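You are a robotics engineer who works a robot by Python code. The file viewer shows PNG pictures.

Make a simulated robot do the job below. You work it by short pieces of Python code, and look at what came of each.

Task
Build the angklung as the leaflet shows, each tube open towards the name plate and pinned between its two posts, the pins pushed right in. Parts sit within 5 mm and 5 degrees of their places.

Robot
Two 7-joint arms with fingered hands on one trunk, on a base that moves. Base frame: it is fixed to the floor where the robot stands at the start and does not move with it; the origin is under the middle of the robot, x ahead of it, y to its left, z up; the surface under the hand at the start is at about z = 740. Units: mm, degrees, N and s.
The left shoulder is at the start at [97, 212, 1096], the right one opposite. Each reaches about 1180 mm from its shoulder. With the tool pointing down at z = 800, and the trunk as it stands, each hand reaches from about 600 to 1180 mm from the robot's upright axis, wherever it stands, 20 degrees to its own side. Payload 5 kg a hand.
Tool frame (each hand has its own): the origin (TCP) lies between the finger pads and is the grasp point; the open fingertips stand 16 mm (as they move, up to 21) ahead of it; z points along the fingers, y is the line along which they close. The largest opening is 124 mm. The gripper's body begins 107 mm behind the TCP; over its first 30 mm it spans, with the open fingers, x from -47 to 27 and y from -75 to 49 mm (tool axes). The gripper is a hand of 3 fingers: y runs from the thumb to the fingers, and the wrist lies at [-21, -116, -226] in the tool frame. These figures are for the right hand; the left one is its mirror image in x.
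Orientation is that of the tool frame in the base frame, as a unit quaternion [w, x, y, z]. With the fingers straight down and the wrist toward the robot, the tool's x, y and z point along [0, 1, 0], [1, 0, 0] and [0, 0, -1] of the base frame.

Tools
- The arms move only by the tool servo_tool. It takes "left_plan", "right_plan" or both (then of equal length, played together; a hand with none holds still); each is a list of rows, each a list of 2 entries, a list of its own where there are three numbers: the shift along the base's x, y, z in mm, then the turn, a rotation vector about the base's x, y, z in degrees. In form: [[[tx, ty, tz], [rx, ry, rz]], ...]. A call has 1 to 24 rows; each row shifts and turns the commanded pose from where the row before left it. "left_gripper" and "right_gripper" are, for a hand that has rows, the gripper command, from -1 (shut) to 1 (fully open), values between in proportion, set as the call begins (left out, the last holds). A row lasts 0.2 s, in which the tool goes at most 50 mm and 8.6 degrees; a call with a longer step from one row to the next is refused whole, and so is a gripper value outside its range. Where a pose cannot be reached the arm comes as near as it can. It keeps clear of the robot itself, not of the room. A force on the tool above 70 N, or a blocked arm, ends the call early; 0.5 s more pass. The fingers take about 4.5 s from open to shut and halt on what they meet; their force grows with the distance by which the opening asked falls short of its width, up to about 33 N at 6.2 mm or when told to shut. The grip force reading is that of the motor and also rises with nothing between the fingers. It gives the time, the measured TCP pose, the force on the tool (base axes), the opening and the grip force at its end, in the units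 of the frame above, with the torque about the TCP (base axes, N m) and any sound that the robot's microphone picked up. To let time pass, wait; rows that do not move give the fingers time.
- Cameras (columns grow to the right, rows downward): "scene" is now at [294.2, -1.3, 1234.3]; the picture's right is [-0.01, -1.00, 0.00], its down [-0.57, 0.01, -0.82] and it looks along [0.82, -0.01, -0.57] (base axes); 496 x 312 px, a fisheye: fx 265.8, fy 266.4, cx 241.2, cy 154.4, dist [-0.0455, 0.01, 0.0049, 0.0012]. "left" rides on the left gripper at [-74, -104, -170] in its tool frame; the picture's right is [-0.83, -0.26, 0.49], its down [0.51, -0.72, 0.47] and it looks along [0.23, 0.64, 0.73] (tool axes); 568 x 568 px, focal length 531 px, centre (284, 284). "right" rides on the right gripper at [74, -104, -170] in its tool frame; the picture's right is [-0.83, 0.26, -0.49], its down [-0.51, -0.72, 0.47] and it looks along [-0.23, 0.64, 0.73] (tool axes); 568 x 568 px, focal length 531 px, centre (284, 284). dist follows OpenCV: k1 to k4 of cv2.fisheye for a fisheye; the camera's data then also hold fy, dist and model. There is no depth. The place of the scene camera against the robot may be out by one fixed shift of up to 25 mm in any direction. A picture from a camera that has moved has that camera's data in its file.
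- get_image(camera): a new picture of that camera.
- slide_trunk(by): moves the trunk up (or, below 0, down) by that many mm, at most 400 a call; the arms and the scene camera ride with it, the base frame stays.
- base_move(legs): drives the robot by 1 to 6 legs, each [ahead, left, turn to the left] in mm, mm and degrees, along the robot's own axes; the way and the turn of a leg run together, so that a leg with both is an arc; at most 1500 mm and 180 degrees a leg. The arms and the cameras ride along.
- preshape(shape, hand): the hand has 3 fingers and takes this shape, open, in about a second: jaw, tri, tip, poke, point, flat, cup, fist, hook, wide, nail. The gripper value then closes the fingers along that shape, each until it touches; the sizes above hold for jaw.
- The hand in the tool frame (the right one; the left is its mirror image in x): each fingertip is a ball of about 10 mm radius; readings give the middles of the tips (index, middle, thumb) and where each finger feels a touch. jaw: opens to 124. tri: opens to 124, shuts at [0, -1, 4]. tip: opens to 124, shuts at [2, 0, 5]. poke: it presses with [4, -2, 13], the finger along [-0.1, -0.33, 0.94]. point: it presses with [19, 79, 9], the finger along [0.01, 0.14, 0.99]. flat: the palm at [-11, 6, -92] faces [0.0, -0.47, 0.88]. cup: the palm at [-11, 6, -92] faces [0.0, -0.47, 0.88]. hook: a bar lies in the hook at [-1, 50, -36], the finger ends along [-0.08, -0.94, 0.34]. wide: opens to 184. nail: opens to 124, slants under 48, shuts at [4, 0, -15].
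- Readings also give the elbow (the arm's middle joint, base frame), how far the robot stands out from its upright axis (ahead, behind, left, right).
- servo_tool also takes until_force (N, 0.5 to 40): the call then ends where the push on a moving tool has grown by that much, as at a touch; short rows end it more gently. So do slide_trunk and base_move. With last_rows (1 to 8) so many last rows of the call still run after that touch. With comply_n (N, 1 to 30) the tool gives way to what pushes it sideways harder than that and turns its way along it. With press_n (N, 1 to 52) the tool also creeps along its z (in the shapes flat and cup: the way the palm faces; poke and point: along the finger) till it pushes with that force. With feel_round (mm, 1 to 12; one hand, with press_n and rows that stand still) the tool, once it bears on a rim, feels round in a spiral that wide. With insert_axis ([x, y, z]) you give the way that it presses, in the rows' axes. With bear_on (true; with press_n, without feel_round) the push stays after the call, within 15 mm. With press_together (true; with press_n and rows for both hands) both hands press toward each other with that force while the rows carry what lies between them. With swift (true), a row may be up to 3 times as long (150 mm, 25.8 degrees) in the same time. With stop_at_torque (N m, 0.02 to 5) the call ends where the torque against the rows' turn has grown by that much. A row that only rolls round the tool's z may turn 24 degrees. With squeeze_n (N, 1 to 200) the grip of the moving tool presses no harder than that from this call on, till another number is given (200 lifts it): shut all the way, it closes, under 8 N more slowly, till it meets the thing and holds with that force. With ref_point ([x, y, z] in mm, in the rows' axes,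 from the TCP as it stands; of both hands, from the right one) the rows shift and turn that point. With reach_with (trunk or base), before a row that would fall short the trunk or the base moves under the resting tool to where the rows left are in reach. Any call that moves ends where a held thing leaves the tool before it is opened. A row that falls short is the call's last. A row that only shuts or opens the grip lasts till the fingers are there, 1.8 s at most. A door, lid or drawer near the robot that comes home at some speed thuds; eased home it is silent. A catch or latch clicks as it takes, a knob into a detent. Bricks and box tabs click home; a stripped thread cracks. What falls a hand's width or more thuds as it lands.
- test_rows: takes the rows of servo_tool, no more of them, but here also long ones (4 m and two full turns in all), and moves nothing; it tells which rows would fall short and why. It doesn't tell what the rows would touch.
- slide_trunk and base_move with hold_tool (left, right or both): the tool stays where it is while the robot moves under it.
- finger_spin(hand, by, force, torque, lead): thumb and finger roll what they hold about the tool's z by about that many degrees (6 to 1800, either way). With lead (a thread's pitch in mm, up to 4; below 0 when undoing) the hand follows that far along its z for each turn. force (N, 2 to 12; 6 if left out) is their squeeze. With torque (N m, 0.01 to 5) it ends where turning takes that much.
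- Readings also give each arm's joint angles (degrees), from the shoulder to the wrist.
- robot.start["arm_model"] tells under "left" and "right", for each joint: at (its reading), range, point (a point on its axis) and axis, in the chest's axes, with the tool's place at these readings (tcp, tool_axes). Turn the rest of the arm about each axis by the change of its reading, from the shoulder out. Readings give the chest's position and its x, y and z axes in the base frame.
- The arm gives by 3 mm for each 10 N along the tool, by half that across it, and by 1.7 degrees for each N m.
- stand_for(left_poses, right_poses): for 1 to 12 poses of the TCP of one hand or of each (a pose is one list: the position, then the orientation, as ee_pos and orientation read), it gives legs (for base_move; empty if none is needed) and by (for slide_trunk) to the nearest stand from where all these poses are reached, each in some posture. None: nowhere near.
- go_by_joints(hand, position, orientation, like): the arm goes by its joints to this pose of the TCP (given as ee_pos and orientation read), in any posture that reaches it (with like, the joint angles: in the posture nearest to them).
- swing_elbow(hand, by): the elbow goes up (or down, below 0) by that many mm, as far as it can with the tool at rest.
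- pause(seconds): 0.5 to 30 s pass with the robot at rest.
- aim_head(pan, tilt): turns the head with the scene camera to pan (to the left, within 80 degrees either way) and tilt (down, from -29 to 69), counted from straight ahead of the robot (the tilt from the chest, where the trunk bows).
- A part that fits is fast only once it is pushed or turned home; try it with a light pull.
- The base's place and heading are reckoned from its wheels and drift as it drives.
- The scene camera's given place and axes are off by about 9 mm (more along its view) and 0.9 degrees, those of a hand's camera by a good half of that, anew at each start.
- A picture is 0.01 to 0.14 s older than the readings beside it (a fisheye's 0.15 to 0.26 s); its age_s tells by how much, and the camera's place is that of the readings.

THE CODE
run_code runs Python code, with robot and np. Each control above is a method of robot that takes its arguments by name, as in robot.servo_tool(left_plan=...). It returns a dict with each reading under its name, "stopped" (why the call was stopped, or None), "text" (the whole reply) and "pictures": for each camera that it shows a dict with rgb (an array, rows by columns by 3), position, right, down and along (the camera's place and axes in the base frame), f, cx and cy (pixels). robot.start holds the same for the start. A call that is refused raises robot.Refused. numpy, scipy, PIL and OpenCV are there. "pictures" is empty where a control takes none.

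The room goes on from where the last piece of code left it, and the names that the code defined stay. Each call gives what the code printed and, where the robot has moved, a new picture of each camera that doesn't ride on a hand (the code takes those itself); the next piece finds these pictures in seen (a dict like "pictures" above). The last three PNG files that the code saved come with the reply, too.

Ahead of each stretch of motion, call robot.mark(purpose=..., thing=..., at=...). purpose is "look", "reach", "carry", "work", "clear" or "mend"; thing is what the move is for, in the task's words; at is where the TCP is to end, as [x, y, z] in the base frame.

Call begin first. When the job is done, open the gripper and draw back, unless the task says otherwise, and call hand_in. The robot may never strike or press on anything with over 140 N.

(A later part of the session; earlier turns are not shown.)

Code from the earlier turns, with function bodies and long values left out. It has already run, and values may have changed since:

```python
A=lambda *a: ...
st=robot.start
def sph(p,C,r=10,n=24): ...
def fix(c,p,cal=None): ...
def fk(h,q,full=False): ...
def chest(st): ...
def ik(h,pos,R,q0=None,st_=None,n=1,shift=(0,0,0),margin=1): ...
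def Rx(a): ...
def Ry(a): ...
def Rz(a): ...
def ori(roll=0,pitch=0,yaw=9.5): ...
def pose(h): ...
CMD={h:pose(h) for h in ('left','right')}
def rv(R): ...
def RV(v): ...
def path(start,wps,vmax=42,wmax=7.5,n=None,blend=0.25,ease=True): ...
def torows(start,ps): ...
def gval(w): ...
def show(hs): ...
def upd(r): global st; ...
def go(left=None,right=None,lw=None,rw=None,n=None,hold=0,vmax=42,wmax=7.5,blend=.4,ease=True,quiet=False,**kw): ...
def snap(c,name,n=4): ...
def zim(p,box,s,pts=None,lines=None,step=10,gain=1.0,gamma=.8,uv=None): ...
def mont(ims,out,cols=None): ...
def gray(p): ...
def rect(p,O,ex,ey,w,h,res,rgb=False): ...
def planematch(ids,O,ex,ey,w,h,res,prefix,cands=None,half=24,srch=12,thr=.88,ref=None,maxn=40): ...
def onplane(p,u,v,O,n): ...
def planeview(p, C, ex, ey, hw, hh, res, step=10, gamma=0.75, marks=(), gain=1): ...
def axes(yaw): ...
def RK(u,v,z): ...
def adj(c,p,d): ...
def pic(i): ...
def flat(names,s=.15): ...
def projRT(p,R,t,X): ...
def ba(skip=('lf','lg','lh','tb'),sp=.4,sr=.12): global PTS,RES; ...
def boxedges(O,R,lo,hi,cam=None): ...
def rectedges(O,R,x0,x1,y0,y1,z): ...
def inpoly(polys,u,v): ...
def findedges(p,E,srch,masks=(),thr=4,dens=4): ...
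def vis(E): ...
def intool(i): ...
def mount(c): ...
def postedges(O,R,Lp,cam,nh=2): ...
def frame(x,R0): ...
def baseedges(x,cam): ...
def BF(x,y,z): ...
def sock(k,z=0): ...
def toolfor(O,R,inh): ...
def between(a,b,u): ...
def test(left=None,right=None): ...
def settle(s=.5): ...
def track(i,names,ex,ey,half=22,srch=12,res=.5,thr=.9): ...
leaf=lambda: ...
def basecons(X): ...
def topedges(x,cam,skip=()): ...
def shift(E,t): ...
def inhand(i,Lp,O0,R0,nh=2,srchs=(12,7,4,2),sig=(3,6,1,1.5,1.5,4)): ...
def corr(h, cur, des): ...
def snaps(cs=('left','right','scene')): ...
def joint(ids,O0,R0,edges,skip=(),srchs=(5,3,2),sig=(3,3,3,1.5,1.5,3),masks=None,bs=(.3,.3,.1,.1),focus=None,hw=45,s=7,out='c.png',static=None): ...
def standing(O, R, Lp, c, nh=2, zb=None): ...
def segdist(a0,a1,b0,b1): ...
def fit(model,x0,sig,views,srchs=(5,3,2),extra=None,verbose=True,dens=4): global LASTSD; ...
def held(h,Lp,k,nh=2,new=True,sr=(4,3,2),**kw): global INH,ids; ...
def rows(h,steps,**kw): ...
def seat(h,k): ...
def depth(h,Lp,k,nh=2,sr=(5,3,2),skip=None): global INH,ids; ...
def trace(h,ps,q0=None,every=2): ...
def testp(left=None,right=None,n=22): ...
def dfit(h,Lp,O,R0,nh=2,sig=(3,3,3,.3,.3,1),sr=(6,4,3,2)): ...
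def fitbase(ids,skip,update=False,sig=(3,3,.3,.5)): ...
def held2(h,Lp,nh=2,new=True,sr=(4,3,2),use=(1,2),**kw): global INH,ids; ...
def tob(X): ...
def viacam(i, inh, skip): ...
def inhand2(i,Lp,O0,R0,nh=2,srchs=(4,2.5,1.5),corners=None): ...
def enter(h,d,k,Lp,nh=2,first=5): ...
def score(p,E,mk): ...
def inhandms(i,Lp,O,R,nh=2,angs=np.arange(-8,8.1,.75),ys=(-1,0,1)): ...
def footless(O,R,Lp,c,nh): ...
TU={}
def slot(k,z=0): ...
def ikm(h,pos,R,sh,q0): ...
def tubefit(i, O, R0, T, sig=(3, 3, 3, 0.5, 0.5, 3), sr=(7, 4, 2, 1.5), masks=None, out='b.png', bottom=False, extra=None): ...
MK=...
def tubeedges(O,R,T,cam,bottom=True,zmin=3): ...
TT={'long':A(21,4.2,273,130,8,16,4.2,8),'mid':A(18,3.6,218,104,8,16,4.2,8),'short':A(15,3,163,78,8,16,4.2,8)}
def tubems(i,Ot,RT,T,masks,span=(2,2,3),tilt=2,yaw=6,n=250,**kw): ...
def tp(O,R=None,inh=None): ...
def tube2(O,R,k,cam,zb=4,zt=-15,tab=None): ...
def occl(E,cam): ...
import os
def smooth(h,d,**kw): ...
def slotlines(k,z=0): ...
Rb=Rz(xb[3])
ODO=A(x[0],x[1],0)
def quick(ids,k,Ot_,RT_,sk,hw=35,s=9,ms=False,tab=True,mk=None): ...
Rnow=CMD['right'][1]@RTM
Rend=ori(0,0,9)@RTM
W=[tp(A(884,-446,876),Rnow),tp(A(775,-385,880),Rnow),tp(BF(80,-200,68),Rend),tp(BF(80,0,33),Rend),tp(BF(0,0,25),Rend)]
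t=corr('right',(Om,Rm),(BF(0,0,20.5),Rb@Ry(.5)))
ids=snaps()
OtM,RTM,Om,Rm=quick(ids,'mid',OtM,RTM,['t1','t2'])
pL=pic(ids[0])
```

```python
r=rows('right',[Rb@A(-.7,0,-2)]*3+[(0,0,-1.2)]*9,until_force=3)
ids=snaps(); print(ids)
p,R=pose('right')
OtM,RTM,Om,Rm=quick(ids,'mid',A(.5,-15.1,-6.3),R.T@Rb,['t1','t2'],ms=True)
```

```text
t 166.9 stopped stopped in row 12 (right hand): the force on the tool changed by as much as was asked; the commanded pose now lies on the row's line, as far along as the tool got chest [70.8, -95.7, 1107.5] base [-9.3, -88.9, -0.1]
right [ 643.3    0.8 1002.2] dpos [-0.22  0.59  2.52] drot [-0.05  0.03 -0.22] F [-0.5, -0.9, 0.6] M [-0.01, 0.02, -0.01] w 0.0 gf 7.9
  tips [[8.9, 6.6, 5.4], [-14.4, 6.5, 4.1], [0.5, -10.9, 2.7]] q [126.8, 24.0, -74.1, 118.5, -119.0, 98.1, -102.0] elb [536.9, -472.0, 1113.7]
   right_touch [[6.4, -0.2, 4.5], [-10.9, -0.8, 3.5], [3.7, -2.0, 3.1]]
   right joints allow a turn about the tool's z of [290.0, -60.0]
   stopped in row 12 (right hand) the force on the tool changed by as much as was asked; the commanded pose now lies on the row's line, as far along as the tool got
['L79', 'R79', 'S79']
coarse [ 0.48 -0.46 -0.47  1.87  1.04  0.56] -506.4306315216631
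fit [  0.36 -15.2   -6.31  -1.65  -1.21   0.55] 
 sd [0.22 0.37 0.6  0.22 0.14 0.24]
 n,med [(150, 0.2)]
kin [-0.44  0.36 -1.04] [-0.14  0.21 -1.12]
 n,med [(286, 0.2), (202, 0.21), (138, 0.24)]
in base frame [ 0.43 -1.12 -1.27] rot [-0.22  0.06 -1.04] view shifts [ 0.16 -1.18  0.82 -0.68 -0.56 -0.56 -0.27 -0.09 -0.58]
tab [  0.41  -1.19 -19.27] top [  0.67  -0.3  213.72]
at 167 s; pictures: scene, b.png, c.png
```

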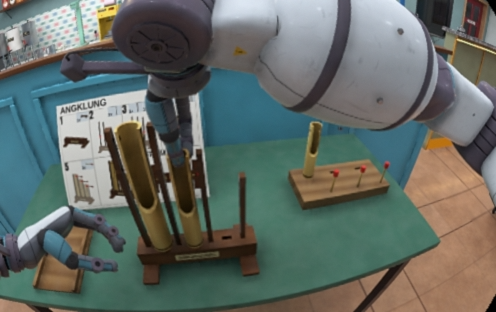

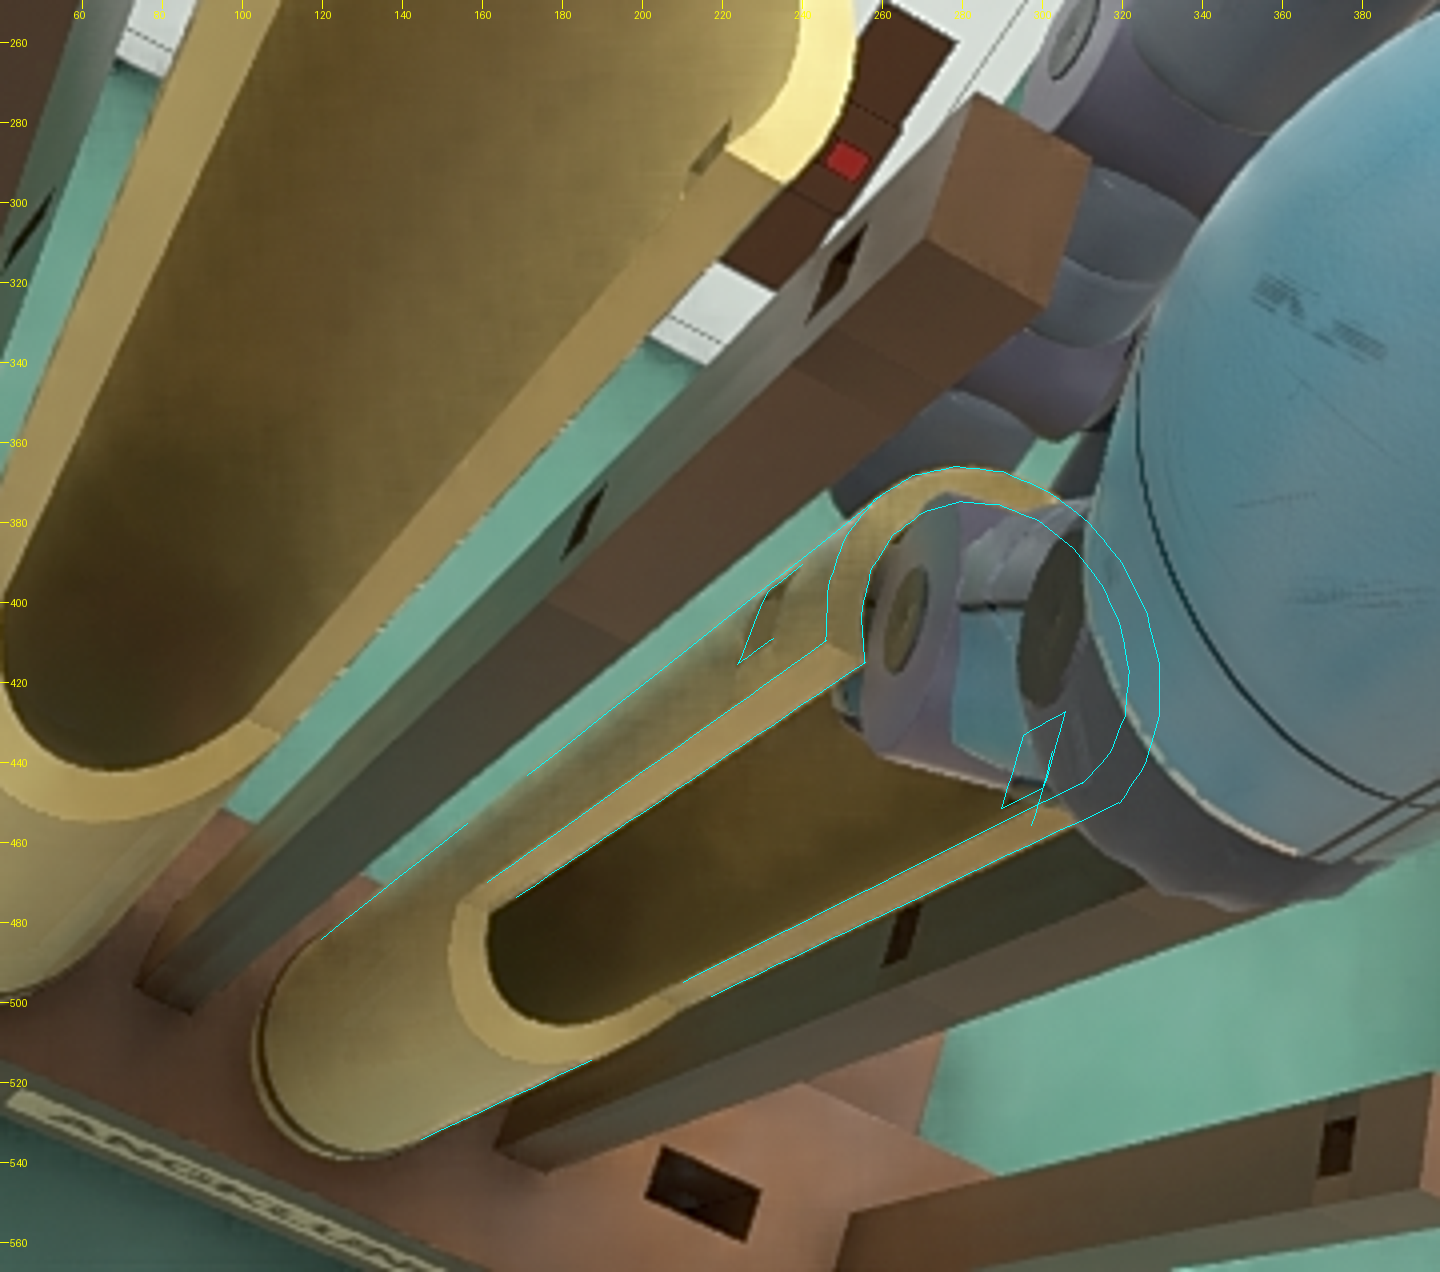

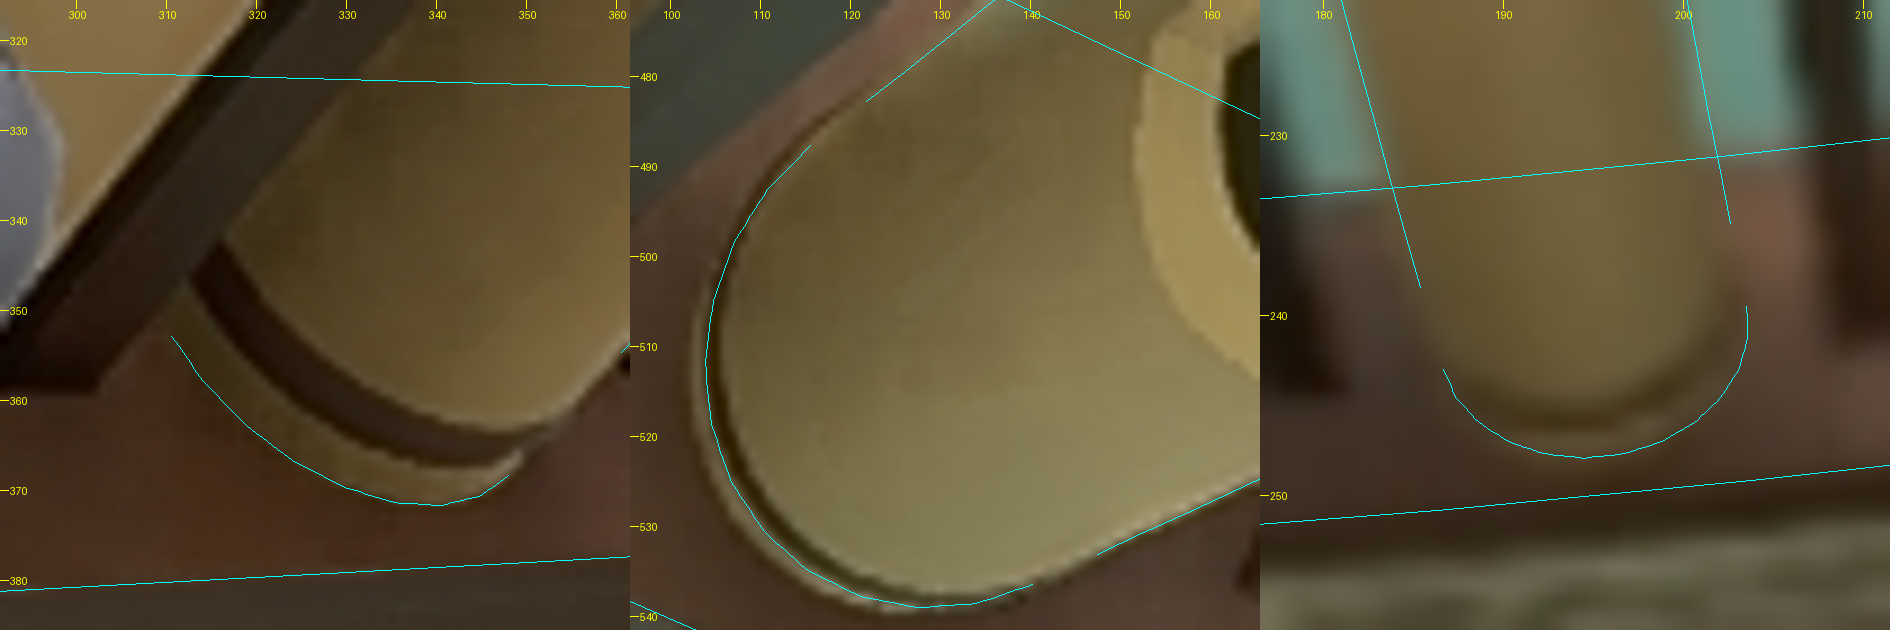

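```python
p,R=CMD['right']
robot.mark(purpose='clear',thing='middle tube',at=(p+A(0,0,45)).round(0).tolist())
r=go(right=[],rw=12,n=1)
print(st.get('right_touch'))
assert st['right_grip_width']>8
r=go(right=[(p+A(0,0,42),R)],n=3,quiet=True,ease=False); idr=snaps(['right'])
topS=TU['short'][0]+ODO+A(-1,1,160); RgS=ori(0,0,9.5); gS=topS-RgS@A(-.3,-16.3,-4)
robot.mark(purpose='reach',thing='short tube',at=gS.round(0).tolist())
r=go(right=[(p+A(35,-30,58),R),(gS+A(-12,14,62),RgS),(gS+A(0,0,28),RgS)])
ids=snaps(); print(ids)
p,R=pose('right')
OtS,RTS=tubems(ids[1],R.T@(topS-p),R.T@Rz(10.3),TT['short'],MK,span=(5,5,4),tilt=1)
print(OtS,p+R@OtS,rv(R@RTS))
mont([zim(pic(i),(0,0,pic(i)['rgb'].shape[1],pic(i)['rgb'].shape[0]),1,step=50) for i in idr+ids[:2]],'a.png',3)
```

```text
t 168.1 stopped None chest [70.9, -95.7, 1107.4] base [-9.3, -88.9, -0.1]
right [ 642.6    1.7 1002.7] dpos [-0.7  0.9  0.5] drot [-0.05  0.03 -0.22] F [-0.1, -0.6, 0.2] M [0.0, -0.02, -0.02] w 11.2 gf 0.1
  tips [[9.5, 16.0, 4.6], [-15.2, 15.1, 4.7], [-0.4, -17.4, 2.9]] q [126.8, 23.9, -74.1, 118.4, -119.0, 98.2, -102.0] elb [536.3, -468.7, 1113.8]
   left_mean force [-0.07, -0.15, -0.12]
   right_mean force [0.12, -0.01, 0.25]
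   right joints allow a turn about the tool's z of [290.0, -60.0]
None
t 172.0 stopped None chest [70.8, -95.8, 1107.5] base [-9.3, -88.9, -0.1]
right [ 879.2 -277.1  952.6] dpos [ 0.19  0.9  -1.4 ] drot [ 0.25 -0.06  0.32] F [0.0, 0.5, 0.4] M [-0.01, -0.03, -0.01] w 11.4 gf 0.1
  tips [[9.5, 16.0, 4.6], [-15.2, 15.1, 4.7], [-0.4, -17.4, 2.9]] q [119.3, 43.5, -71.0, 93.0, -116.7, 75.2, -141.7] elb [455.0, -609.8, 1066.5]
   right joints allow a turn about the tool's z of [160.0, -20.0]
['L81', 'R81', 'S81']
coarse [ 0.69  0.05 -3.23  0.92  0.55 -0.72] -452.14370500358257
fit [ -1.33 -16.28  20.59  -0.5   -0.11   1.33] 
 sd [0.27 0.39 0.88 0.33 0.24 0.31]
 n,med [(107, 0.11)]
[ -1.33 -16.28  20.59] [ 863.41 -281.1   931.97] [0.41 0.45 9.7 ]
at 172 s; pictures: scene, b.png, a.png
```

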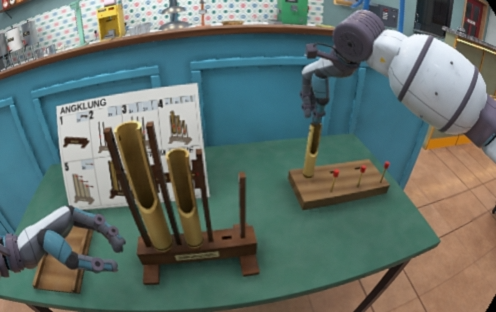

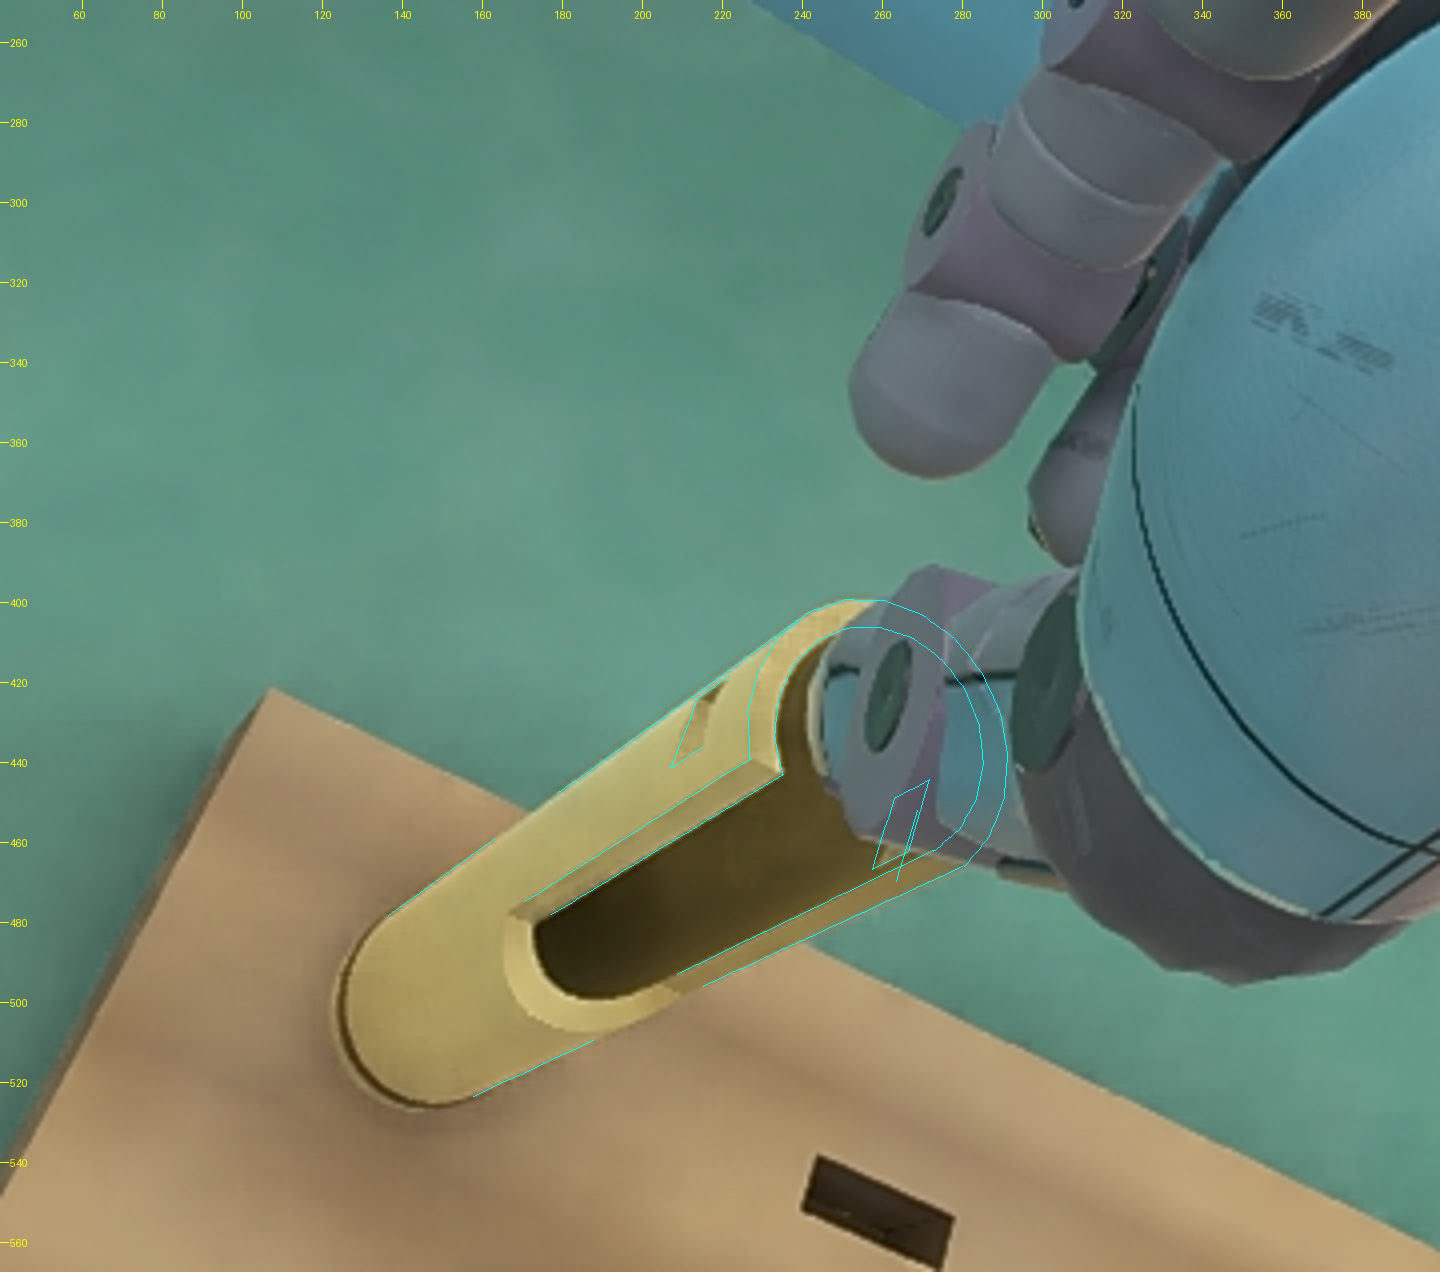

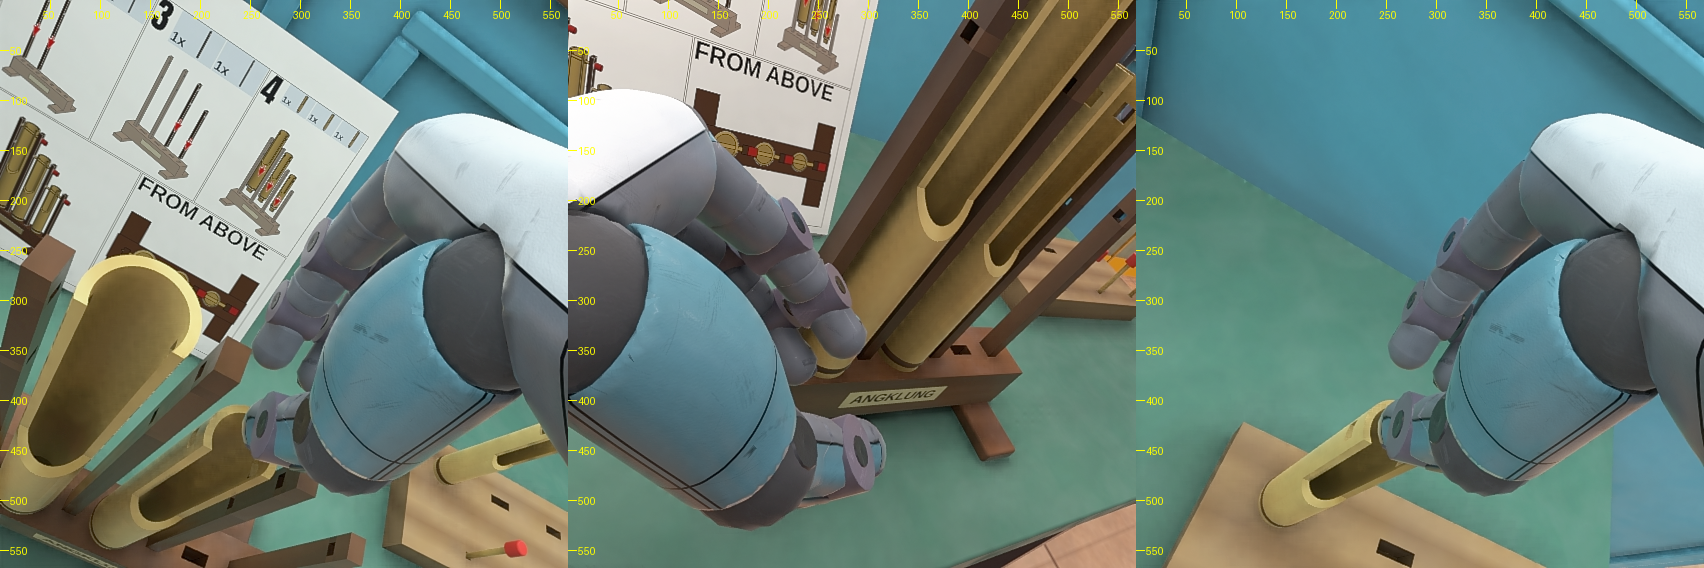

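```python
R=CMD['right'][1]
r=rows('right',[R@A(-.9,.8,3),R@A(-.8,.7,4)]+[(0,0,-3)]*3+[(0,0,-1.6)]*6,until_force=2.5)
ids=snaps(['right']); p,R=pose('right')
OtS,RTS=tubems(ids[0],R.T@(A(863.8,-281.4,931)-p),R.T@Rz(9.8),TT['short'],MK,span=(3,3,3),tilt=1.5)
print(OtS,p+R@OtS,rv(R@RTS))
```

```text
t 174.6 stopped None chest [70.7, -95.7, 1107.5] base [-9.3, -88.9, -0.1]
right [ 880.8 -279.2  928.5] dpos [0.03 0.23 0.1 ] drot [ 0.25 -0.06  0.32] F [0.3, 1.1, 2.2] M [0.02, 0.06, 0.0] w 11.3 gf 0.1
  tips [[9.5, 16.0, 4.6], [-15.2, 15.1, 4.7], [-0.3, -16.1, 2.6]] q [117.7, 43.8, -71.5, 93.0, -117.8, 73.5, -141.5] elb [450.3, -613.6, 1058.9]
   right_touch [None, None, [0.4, -20.2, -1.4]]
   right joints allow a turn about the tool's z of [170.0, -20.0]
coarse [ 0.59  0.2   1.1   0.4  -0.29 -0.7 ] -484.3604918975825
fit [  1.33 -17.95  -2.35  -0.1    0.51   0.81] 
 sd [0.3  0.47 0.78 0.32 0.22 0.3 ]
 n,med [(113, 0.11)]
[  1.33 -17.95  -2.35] [ 862.88 -280.96  930.82] [0.21 0.32 9.69]
at 175 s; pictures: scene, b.png
```

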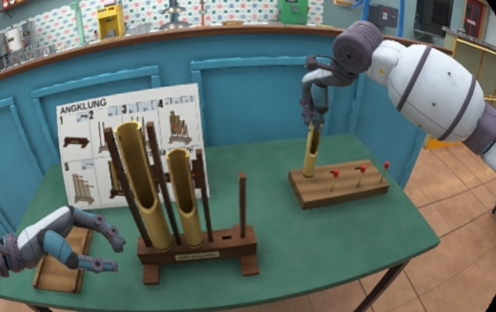

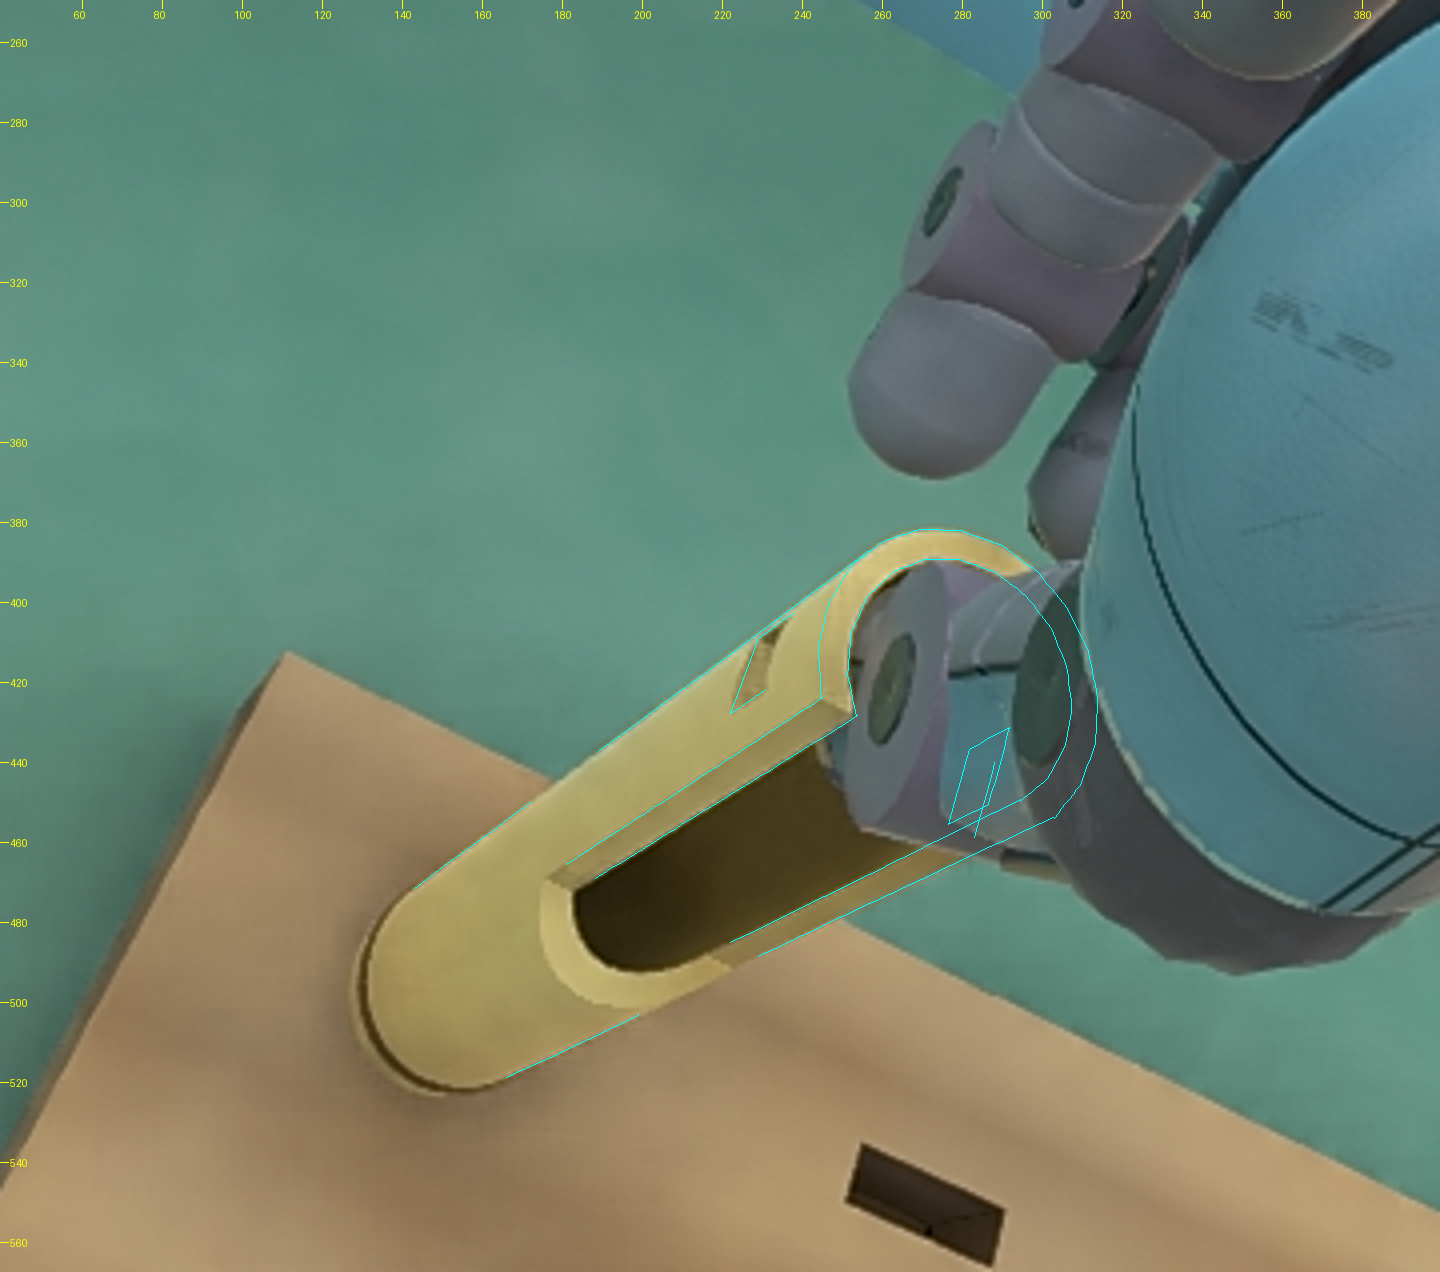

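```python
R=CMD['right'][1]
r=rows('right',[R@A(.1,-1,-.1)]*4+[(0,0,0)]*2,right_gripper=-1,squeeze_n=7.8)
ids=snaps(['right']); p,R=pose('right')
OtS,RTS=tubems(ids[0],A(.5,-13.3,-2),RTS,TT['short'],MK,span=(2,2,3),tilt=2)
print(OtS,p+R@OtS,rv(R@RTS))
```

```text
t 176.2 stopped None chest [70.9, -95.7, 1107.4] base [-9.3, -88.9, -0.1]
right [ 877.  -278.9  928.8] dpos [ 0.24  0.79 -0.  ] drot [ 0.17 -0.15  0.32] F [0.3, -0.4, 0.1] M [0.0, -0.01, 0.01] w 2.7 gf 7.7
  tips [[7.6, 6.1, 3.9], [-14.7, 5.6, 2.9], [-0.2, -12.3, 3.4]] q [117.6, 44.2, -71.5, 93.9, -117.9, 73.7, -141.1] elb [451.6, -617.6, 1058.3]
   left_mean force [0.37, -0.29, -0.33]
   right_mean force [-0.02, 0.19, -0.1]
   right_touch [[6.0, -1.3, 5.5], None, [2.1, -7.4, 0.9]]
   right joints allow a turn about the tool's z of [170.0, -20.0]
coarse [ 0.67  0.07  0.05  1.56  0.54 -3.22] -485.0252549098612
fit [  1.   -14.17  -2.47  -1.41  -0.87   1.4 ] 
 sd [0.27 0.47 0.8  0.31 0.19 0.31]
 n,med [(113, 0.1)]
[  1.   -14.17  -2.47] [ 862.86 -280.34  931.23] [-0.24  0.38 11.51]
at 176 s; pictures: scene, b.png
```

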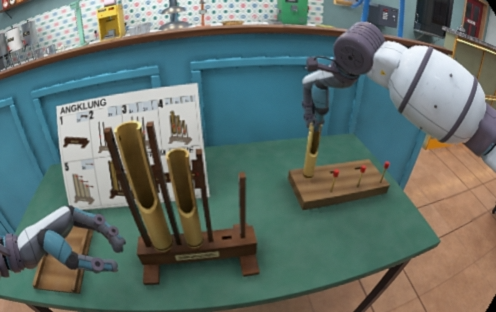

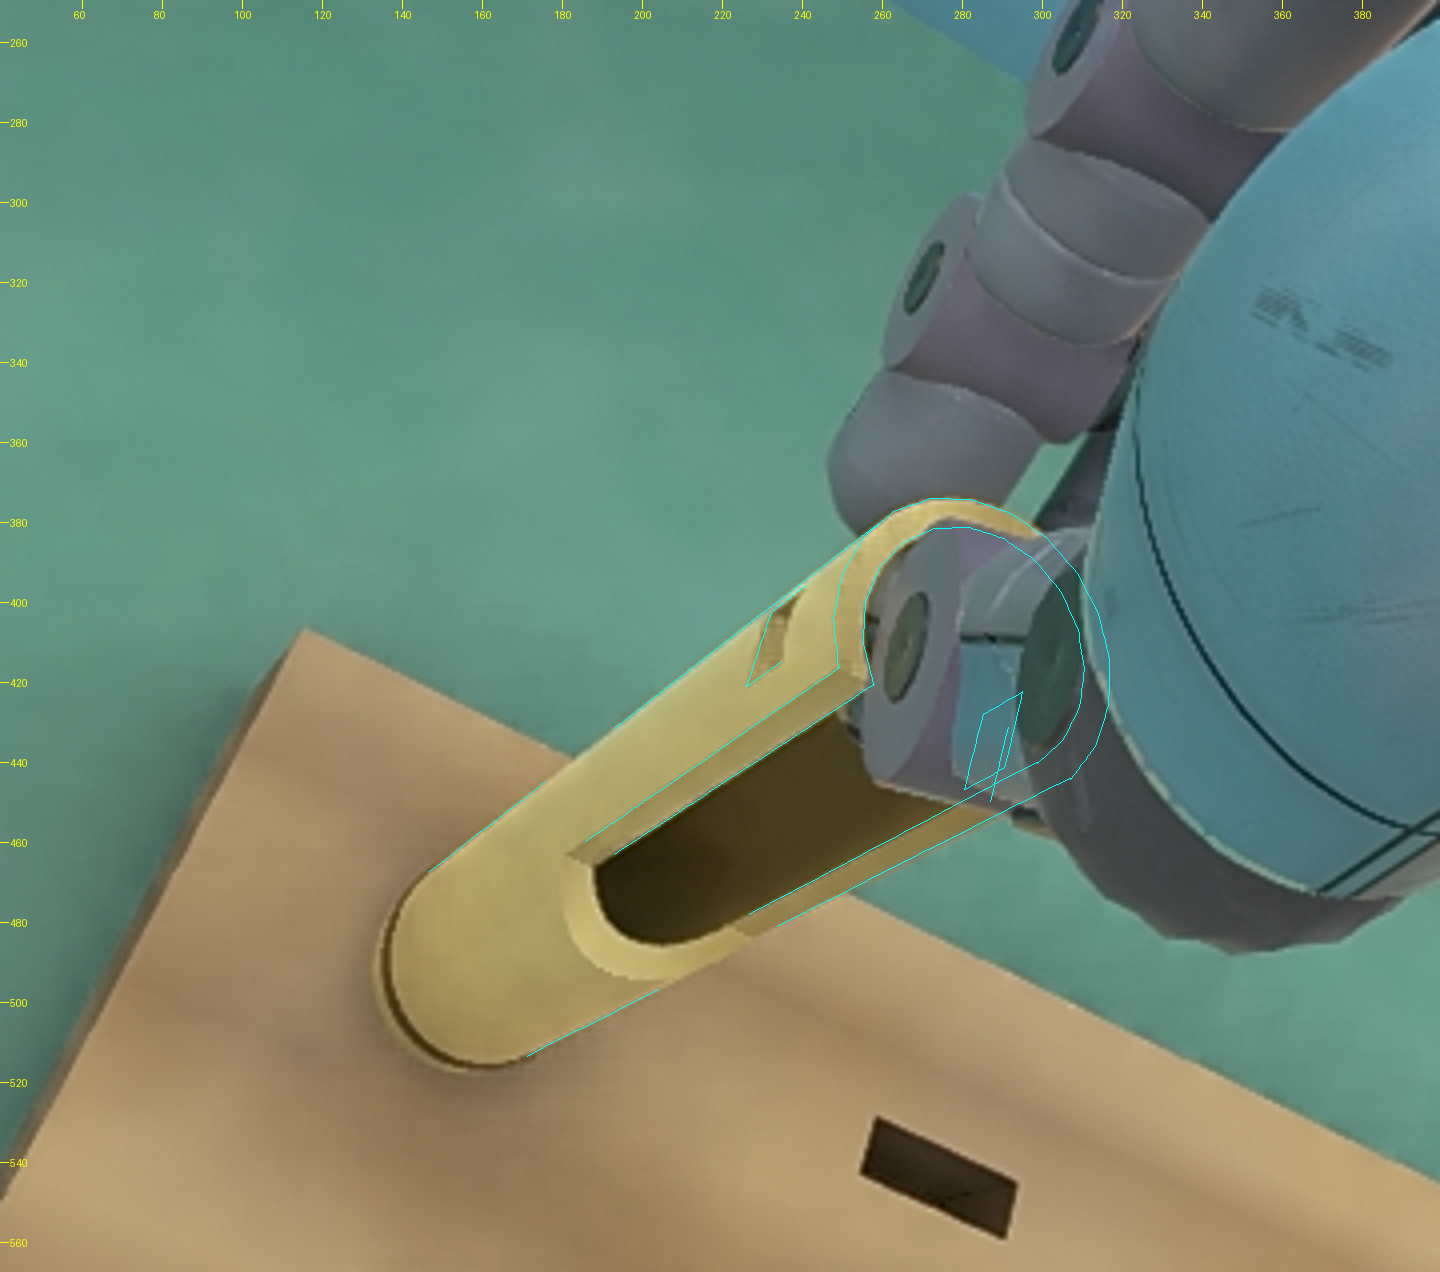

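```python
inhL=(OtS-RTS[:,2]*160,RTS)
robot.mark(purpose='carry',thing='short tube',at=tp(BF(0,-66,0))[0].round(0).tolist())
r=rows('right',[(0,0,3),(0,0,4),(0,0,4)],until_force=5)
ids=snaps(['right']); o1,r1=tubems(ids[0],OtS,RTS,TT['short'],MK,span=(2,2,3),tilt=3)
p,R=pose('right'); print(o1,p+R@o1,rv(R@r1))
if abs(o1[2]-OtS[2])<1.5 and st['right_gripper_force']>6:
    r=rows('right',[(0,0,5)]*3)
    ids=snaps(['right']); OtS,RTS=tubems(ids[0],o1,r1,TT['short'],MK,span=(2,2,3),tilt=3)
    p,R=pose('right'); print(OtS,p+R@OtS,rv(R@RTS))
```

```text
t 177.4 stopped None chest [70.9, -95.6, 1107.4] base [-9.3, -88.9, -0.1]
right [ 877.3 -280.2  938.9] dpos [ 0.54 -0.51 -0.9 ] drot [ 0.09 -0.07  0.23] F [-0.3, 0.3, 0.3] M [0.02, -0.01, -0.01] w 1.2 gf 7.8
  tips [[7.6, 6.1, 3.9], [-14.7, 5.6, 2.9], [-0.5, -10.7, 3.4]] q [118.3, 44.0, -71.2, 93.5, -117.4, 74.4, -141.5] elb [451.5, -616.2, 1061.4]
   right_touch [[5.7, -0.8, 4.4], None, [3.0, -5.7, 1.9]]
   right joints allow a turn about the tool's z of [170.0, -20.0]
coarse [ 0.84  0.14 -1.27  1.51  0.93 -2.17] -468.08608117523727
fit [  1.2  -14.11  -3.01  -1.36  -0.88   1.59] 
 sd [0.28 0.49 0.84 0.31 0.19 0.32]
 n,med [(111, 0.12)]
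[  1.2  -14.11  -3.01] [ 863.19 -281.41  941.89] [-0.29  0.62 12.  ]
t 178.3 stopped None chest [70.9, -95.6, 1107.5] base [-9.3, -88.9, -0.1]
right [ 877.7 -280.3  953.6] dpos [ 0.94 -0.61 -1.2 ] drot [ 0.1  -0.24  0.32] F [-0.4, -0.2, 0.2] M [0.02, -0.02, 0.0] w 1.2 gf 7.6
  tips [[7.6, 6.1, 3.9], [-14.7, 5.6, 2.9], [-0.5, -10.7, 3.4]] q [119.2, 43.8, -70.7, 93.2, -116.6, 75.4, -141.8] elb [451.4, -612.4, 1066.2]
   right_touch [[5.5, -1.6, 4.7], None, [2.7, -6.4, 1.6]]
   right joints allow a turn about the tool's z of [160.0, -20.0]
coarse [ 0.01  1.27  0.09  2.2  -1.51 -2.78] -453.37023824188145
fit [  0.91 -13.46  -2.29  -2.23  -1.03   0.94] 
 sd [0.29 0.52 0.87 0.33 0.18 0.35]
 n,med [(101, 0.14)]
[  0.91 -13.46  -2.29] [ 864.28 -281.7   955.84] [-2.89  0.29 13.85]
at 178 s; pictures: scene, b.png
```

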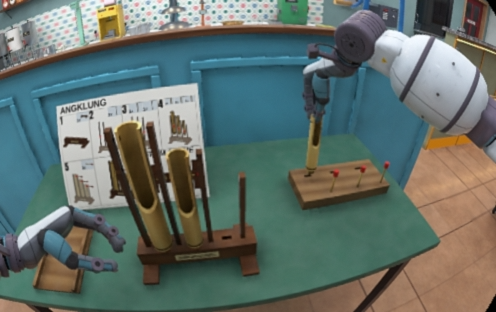

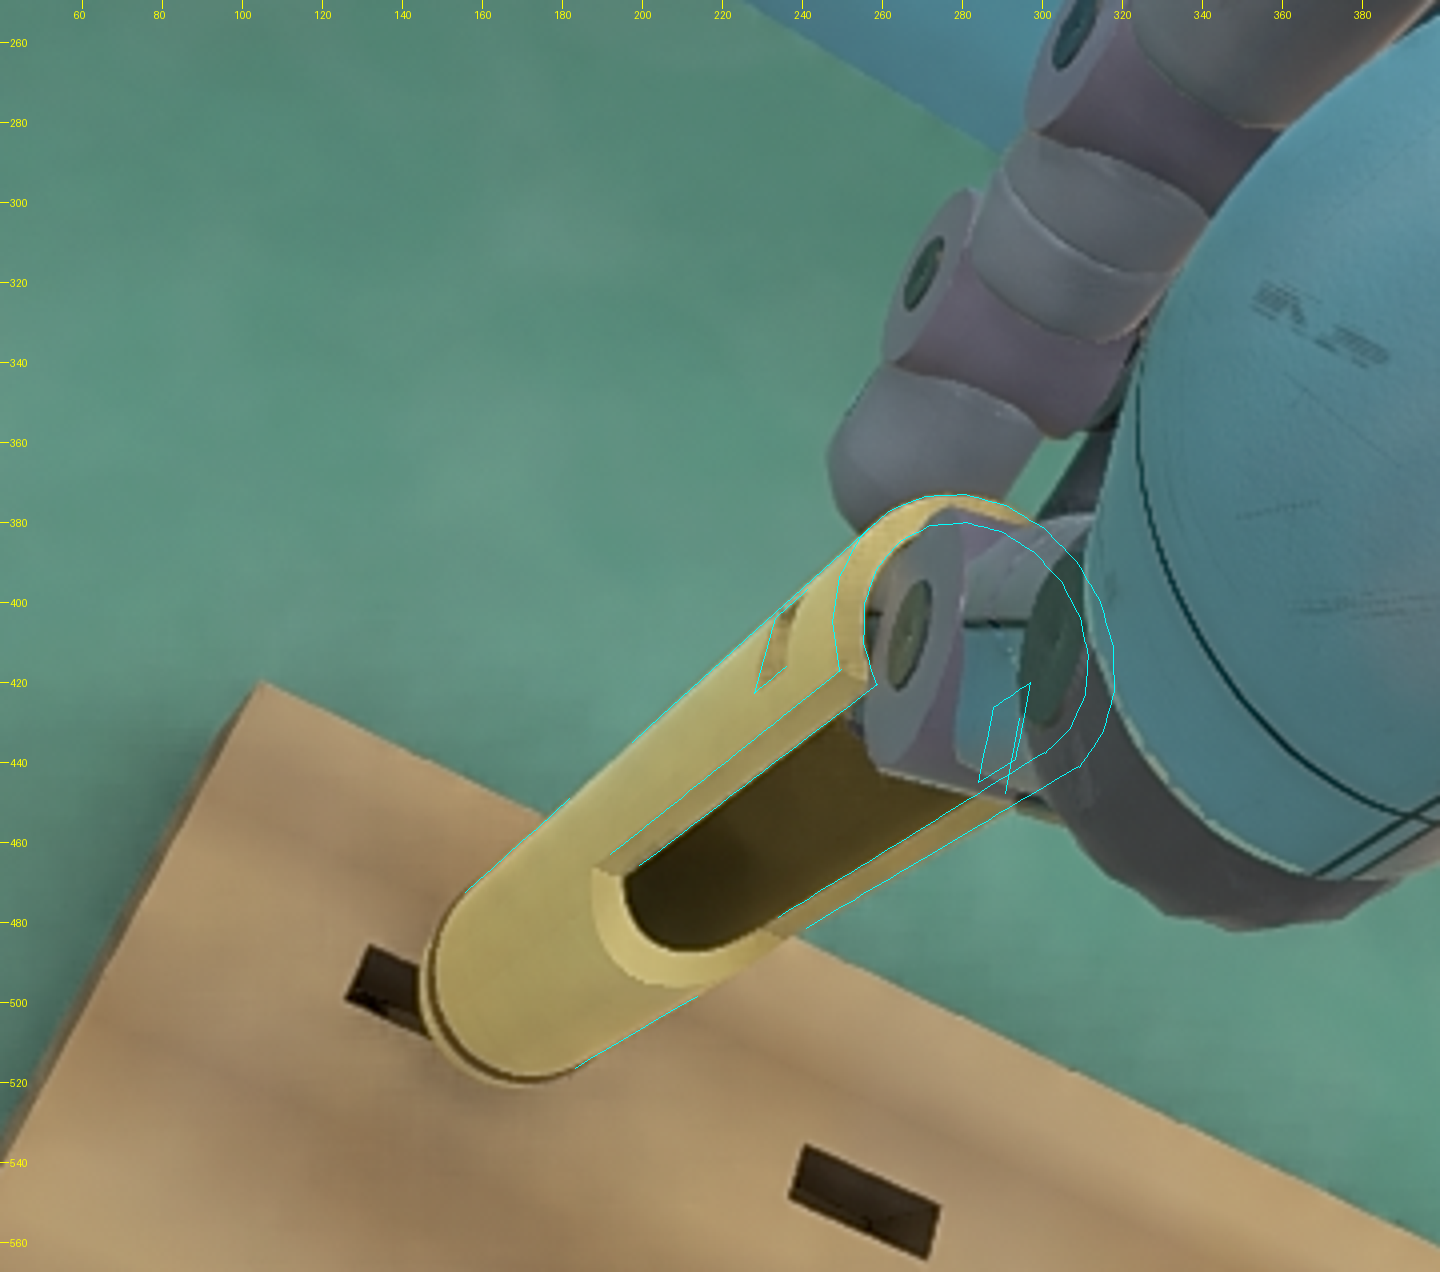

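```python
for j in range(2):
    upd(robot.pause(seconds=0.5)); ids=snaps(['right']); OtS,RTS=tubems(ids[0],OtS,RTS,TT['short'],MK,span=(2,2,3),tilt=3)
    p,R=pose('right'); print(OtS,p+R@OtS,rv(R@RTS),st.get('right_touch'),st['right_gripper_force'],st['right_grip_width'])
```

```text
coarse [ 0.51  0.19 -1.18  0.77  0.44 -1.66] -446.5716773037218
fit [  1.   -13.67  -2.61  -1.05  -0.37   1.78] 
 sd [0.3  0.52 0.87 0.33 0.18 0.34]
 n,med [(102, 0.12)]
[  1.   -13.67  -2.61] [ 864.04 -281.75  955.95] [-2.8   0.01 13.72] [[5.5, -1.1, 3.8], None, [2.2, -4.8, 2.5]] 7.4 1.2
coarse [ 0.4   0.55 -0.67  1.76  1.13 -1.62] -451.2518001228648
fit [  1.04 -13.75  -2.6   -1.79  -0.97   1.63] 
 sd [0.3  0.53 0.88 0.33 0.18 0.34]
 n,med [(101, 0.13)]
[  1.04 -13.75  -2.6 ] [ 863.97 -281.63  955.84] [-2.64 -0.01 13.71] [[4.6, -0.9, 4.5], None, [3.5, -4.3, 2.0]] 8.2 1.2
at 179 s; pictures: scene, b.png
```

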